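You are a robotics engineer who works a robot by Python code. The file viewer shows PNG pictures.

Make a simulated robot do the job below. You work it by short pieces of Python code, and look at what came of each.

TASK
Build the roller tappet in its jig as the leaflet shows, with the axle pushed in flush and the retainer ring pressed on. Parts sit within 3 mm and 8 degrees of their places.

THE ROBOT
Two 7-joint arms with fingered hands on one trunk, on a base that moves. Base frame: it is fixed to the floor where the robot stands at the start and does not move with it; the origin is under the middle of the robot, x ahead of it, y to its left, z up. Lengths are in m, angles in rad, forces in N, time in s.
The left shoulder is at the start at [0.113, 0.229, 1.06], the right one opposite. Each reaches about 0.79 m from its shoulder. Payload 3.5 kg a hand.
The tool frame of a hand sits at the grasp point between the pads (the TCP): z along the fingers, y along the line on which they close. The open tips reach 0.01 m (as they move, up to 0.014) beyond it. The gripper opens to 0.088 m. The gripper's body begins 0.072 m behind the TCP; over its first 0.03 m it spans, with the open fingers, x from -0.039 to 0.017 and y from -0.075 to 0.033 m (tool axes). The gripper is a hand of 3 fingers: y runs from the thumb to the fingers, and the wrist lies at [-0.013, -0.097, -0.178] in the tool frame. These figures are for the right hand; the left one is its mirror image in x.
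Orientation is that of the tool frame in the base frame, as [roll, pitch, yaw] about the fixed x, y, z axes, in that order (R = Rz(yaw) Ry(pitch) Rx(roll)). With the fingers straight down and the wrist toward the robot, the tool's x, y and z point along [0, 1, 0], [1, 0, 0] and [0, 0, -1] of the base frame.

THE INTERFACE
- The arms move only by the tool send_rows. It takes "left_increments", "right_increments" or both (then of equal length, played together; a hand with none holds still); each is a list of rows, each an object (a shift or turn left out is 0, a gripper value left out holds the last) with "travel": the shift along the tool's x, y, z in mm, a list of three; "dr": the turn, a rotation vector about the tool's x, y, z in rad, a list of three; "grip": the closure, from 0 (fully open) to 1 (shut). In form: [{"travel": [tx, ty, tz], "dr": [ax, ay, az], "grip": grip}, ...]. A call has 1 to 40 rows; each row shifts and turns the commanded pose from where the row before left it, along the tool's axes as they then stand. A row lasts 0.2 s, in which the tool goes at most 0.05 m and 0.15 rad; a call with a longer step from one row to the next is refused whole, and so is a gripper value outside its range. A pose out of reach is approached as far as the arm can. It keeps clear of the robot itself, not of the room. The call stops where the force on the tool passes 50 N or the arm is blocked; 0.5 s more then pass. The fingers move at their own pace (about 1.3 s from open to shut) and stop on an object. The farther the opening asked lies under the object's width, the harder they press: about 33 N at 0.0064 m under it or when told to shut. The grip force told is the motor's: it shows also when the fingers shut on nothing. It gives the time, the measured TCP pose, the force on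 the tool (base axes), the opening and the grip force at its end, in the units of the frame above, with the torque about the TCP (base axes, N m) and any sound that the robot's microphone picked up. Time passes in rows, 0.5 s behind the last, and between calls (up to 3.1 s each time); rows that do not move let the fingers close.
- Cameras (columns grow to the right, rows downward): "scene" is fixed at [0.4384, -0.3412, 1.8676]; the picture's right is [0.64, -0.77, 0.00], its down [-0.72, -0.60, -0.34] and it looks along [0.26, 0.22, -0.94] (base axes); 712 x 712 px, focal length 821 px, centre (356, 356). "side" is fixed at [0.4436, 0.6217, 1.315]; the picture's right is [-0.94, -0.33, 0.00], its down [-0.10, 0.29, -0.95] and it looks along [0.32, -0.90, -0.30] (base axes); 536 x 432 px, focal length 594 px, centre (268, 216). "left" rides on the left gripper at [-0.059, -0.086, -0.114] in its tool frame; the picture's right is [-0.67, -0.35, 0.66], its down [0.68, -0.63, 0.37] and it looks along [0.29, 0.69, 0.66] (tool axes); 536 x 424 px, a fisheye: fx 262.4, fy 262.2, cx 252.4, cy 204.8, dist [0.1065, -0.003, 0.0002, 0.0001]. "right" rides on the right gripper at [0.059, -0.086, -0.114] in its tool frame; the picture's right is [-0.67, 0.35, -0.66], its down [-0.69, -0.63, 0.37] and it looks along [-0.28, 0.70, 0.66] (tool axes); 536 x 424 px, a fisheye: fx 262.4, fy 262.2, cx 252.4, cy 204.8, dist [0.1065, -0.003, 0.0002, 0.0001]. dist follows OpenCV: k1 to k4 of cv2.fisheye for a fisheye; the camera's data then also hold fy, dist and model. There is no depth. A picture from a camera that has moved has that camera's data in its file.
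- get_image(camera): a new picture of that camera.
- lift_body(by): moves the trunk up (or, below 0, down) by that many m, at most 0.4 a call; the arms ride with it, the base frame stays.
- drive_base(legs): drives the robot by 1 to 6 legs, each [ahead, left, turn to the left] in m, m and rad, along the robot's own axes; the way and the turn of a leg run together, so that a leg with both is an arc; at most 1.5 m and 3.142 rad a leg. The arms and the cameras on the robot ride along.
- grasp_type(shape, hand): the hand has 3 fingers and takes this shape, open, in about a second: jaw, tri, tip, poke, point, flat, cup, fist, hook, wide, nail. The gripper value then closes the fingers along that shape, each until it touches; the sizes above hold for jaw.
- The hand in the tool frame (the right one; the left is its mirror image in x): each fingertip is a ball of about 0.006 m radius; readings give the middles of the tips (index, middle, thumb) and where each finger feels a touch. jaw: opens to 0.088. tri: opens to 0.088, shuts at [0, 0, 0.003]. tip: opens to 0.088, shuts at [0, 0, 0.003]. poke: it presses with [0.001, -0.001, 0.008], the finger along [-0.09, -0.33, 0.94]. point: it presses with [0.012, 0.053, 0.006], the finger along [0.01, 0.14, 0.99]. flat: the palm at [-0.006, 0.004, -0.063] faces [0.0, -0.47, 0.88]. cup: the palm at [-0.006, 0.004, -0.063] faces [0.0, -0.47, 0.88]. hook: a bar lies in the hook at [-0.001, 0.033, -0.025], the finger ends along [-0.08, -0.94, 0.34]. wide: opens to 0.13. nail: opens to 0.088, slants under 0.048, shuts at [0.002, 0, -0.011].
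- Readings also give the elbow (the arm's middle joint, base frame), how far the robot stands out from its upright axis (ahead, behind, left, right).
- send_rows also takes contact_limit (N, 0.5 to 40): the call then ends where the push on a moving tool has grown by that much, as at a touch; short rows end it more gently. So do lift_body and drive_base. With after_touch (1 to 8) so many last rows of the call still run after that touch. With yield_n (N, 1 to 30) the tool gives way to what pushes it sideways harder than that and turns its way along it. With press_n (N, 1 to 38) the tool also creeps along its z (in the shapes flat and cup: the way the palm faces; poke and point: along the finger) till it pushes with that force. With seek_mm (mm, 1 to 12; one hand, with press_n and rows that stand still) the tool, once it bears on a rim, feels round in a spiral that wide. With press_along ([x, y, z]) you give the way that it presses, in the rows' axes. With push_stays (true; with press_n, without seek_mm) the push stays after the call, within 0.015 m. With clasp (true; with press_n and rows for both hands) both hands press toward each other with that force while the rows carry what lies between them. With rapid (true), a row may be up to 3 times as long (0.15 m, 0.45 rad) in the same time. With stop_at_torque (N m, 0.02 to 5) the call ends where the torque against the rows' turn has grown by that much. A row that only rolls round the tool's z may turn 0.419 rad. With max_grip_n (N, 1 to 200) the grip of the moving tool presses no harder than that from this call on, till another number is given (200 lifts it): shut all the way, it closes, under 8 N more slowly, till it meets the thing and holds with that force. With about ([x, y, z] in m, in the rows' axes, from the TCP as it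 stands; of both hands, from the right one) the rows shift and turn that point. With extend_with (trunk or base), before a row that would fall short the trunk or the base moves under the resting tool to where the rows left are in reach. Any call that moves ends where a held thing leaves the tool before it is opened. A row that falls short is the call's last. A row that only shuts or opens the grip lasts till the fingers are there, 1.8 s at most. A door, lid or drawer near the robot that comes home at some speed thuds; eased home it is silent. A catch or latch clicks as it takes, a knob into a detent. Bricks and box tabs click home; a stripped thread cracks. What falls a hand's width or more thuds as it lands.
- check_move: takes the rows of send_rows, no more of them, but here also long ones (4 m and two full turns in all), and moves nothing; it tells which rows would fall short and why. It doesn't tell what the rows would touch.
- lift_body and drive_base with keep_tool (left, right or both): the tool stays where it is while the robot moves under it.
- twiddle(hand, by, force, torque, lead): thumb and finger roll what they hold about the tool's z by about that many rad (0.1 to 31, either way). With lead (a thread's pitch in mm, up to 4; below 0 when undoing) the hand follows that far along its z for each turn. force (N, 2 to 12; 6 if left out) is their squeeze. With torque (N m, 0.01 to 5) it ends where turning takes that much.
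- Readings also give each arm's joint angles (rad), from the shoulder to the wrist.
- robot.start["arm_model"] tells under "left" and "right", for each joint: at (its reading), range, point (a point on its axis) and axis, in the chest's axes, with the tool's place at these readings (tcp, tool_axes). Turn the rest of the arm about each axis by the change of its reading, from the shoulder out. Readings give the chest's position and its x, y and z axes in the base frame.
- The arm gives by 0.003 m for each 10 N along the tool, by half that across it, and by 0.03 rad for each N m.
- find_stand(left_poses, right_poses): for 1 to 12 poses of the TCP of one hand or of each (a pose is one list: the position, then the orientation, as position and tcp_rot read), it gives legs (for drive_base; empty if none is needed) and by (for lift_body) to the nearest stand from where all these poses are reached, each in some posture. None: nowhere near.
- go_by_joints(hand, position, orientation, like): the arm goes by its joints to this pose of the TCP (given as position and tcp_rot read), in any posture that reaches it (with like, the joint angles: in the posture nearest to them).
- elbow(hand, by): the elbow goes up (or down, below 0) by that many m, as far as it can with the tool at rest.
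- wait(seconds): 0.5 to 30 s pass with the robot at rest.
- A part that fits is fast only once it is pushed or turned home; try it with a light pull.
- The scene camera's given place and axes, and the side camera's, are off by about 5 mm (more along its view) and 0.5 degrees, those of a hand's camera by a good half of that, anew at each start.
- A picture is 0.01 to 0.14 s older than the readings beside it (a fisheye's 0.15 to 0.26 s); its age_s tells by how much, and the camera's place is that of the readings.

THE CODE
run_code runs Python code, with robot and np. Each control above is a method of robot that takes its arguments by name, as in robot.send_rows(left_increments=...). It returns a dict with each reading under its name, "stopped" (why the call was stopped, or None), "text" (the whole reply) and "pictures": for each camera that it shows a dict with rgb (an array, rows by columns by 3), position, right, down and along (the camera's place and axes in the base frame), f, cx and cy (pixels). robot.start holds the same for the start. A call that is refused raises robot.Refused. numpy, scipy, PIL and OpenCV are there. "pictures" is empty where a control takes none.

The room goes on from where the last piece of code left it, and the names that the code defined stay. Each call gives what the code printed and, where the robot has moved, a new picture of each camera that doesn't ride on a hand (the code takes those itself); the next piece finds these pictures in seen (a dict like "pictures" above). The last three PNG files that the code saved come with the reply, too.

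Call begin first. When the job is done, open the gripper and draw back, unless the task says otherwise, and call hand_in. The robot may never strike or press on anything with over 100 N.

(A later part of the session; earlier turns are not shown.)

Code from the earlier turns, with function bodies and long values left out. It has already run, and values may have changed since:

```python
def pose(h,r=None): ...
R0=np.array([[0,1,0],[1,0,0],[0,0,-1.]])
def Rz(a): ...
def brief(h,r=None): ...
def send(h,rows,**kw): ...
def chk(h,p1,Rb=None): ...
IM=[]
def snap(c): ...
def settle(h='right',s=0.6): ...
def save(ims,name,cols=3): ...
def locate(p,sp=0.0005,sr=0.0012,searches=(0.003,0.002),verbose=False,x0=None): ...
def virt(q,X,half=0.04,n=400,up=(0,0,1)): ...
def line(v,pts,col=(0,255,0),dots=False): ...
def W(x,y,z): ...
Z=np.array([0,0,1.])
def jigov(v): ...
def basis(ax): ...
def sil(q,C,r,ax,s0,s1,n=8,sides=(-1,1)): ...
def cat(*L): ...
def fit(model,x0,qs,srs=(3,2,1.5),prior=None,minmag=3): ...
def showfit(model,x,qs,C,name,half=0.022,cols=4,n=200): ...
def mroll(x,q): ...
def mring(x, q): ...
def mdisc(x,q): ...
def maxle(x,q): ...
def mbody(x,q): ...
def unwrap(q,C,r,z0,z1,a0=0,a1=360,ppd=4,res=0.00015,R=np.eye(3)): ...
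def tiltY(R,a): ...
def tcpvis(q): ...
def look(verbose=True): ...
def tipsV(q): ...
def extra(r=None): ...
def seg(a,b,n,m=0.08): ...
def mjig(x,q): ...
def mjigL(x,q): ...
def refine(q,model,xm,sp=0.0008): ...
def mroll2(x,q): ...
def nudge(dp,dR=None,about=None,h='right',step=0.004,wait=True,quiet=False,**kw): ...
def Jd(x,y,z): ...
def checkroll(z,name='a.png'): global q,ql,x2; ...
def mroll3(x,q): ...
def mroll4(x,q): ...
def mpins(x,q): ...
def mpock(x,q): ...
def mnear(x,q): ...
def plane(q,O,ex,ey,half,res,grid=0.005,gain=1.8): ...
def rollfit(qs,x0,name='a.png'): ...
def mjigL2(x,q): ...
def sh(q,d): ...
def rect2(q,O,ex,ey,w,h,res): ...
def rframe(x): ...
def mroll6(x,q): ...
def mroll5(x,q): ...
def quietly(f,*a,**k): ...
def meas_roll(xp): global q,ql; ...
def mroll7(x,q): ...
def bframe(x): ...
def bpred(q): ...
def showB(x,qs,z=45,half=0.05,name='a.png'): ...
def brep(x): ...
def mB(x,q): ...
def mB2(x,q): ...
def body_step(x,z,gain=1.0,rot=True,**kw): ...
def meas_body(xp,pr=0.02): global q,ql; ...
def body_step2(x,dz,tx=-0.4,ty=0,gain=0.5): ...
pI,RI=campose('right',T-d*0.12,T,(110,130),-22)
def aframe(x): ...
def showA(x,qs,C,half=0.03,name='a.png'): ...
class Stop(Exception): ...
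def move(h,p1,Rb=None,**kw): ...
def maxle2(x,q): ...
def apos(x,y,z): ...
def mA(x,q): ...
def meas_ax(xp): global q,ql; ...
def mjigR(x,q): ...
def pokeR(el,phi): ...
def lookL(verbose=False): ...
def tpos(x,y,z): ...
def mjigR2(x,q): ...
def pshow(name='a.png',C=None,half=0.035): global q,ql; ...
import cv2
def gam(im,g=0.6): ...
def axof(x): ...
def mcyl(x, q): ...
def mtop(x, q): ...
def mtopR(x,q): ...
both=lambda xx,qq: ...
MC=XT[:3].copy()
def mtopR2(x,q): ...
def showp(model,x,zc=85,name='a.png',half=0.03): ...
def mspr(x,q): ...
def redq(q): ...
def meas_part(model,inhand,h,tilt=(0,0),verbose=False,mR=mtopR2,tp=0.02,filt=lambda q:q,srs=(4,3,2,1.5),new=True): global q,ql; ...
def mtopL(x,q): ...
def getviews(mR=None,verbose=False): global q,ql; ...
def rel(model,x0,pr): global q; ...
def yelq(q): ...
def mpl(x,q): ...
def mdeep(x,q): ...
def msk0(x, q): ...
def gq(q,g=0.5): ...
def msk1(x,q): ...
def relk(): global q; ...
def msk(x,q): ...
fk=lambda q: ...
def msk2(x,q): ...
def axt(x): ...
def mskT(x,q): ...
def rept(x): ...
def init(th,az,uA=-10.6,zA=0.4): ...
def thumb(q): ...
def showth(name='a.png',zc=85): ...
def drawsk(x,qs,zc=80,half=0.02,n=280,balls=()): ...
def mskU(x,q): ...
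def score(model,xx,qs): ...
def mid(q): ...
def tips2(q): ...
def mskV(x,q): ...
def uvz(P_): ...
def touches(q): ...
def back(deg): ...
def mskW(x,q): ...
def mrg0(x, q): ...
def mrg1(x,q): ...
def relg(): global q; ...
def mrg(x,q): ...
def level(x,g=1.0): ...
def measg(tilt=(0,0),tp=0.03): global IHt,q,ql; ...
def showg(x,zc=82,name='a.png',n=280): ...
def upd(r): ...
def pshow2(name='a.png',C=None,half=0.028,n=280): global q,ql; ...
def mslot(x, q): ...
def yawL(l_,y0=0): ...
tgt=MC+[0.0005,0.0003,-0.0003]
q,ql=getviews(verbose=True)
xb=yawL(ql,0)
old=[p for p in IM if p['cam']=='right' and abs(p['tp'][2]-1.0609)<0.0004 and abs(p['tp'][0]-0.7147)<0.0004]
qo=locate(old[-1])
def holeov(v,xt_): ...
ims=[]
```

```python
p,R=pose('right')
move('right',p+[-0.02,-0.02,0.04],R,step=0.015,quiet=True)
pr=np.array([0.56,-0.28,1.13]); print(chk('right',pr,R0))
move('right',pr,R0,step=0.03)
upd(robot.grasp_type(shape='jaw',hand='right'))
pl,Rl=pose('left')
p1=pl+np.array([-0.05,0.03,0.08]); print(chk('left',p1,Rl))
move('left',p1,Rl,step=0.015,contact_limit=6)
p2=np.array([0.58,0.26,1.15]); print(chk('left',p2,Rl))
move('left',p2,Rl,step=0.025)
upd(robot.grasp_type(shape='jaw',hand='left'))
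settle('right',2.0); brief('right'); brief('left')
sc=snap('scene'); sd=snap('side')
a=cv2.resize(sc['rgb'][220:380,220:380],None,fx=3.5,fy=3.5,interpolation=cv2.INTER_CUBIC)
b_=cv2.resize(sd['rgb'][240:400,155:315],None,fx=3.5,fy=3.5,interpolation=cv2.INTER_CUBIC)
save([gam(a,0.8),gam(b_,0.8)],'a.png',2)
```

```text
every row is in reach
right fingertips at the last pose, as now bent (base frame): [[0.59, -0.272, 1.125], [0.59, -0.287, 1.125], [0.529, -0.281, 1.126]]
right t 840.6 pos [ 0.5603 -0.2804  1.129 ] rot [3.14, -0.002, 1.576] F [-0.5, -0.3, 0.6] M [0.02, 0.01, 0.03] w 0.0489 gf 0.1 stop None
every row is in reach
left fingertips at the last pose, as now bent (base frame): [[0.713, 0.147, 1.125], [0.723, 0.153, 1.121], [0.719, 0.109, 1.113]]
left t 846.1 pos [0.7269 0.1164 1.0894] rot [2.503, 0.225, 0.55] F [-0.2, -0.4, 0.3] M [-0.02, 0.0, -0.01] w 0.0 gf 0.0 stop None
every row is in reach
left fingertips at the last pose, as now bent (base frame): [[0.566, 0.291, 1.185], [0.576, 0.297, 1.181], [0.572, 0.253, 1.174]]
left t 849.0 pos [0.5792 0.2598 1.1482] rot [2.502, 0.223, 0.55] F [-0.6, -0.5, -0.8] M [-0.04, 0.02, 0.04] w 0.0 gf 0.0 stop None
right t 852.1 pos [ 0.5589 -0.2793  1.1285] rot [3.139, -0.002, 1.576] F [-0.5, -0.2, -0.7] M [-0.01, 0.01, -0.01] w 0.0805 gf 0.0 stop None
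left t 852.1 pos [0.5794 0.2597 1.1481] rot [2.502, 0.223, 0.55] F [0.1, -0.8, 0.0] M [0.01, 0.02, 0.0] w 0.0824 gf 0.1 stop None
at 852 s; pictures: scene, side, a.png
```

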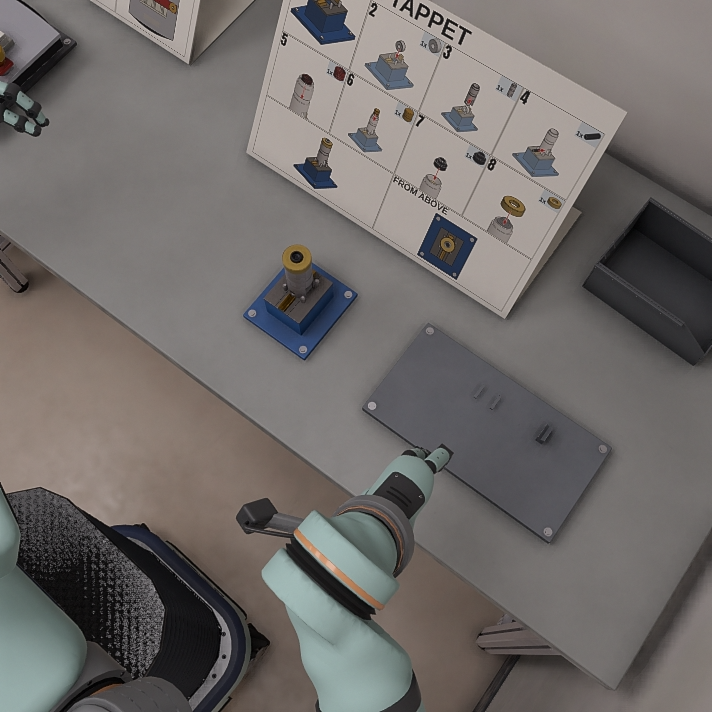

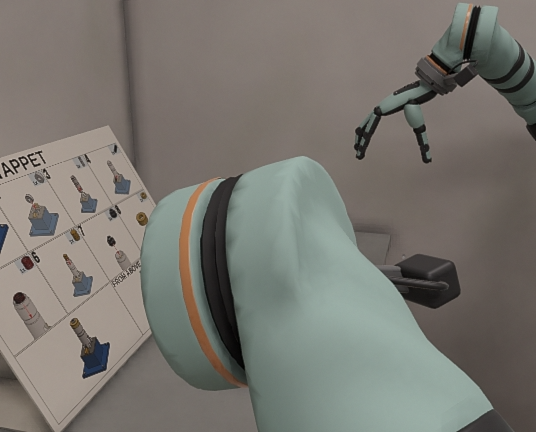

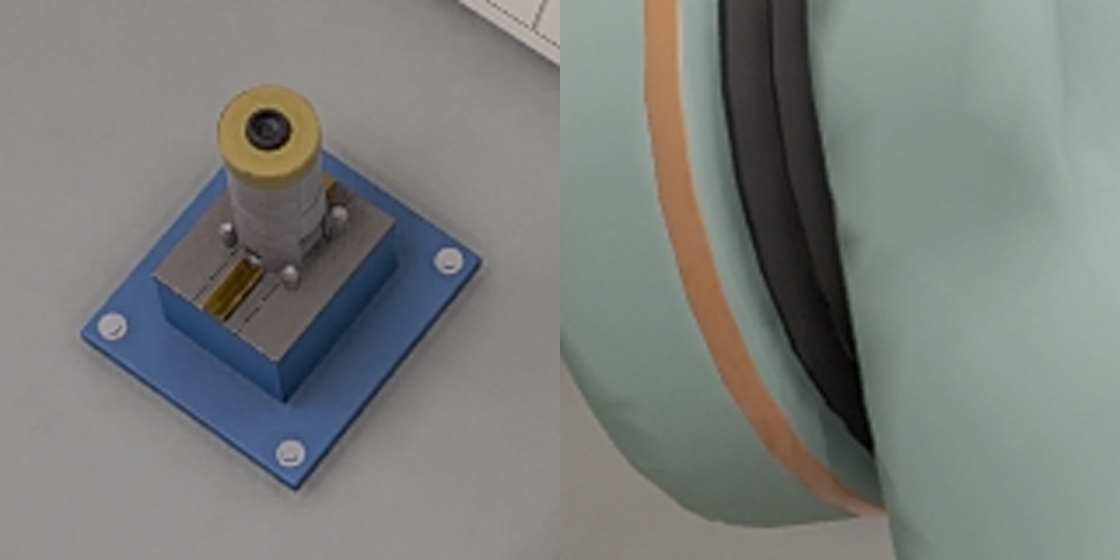

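Request:
hand_in()

```text
Handed in.
```

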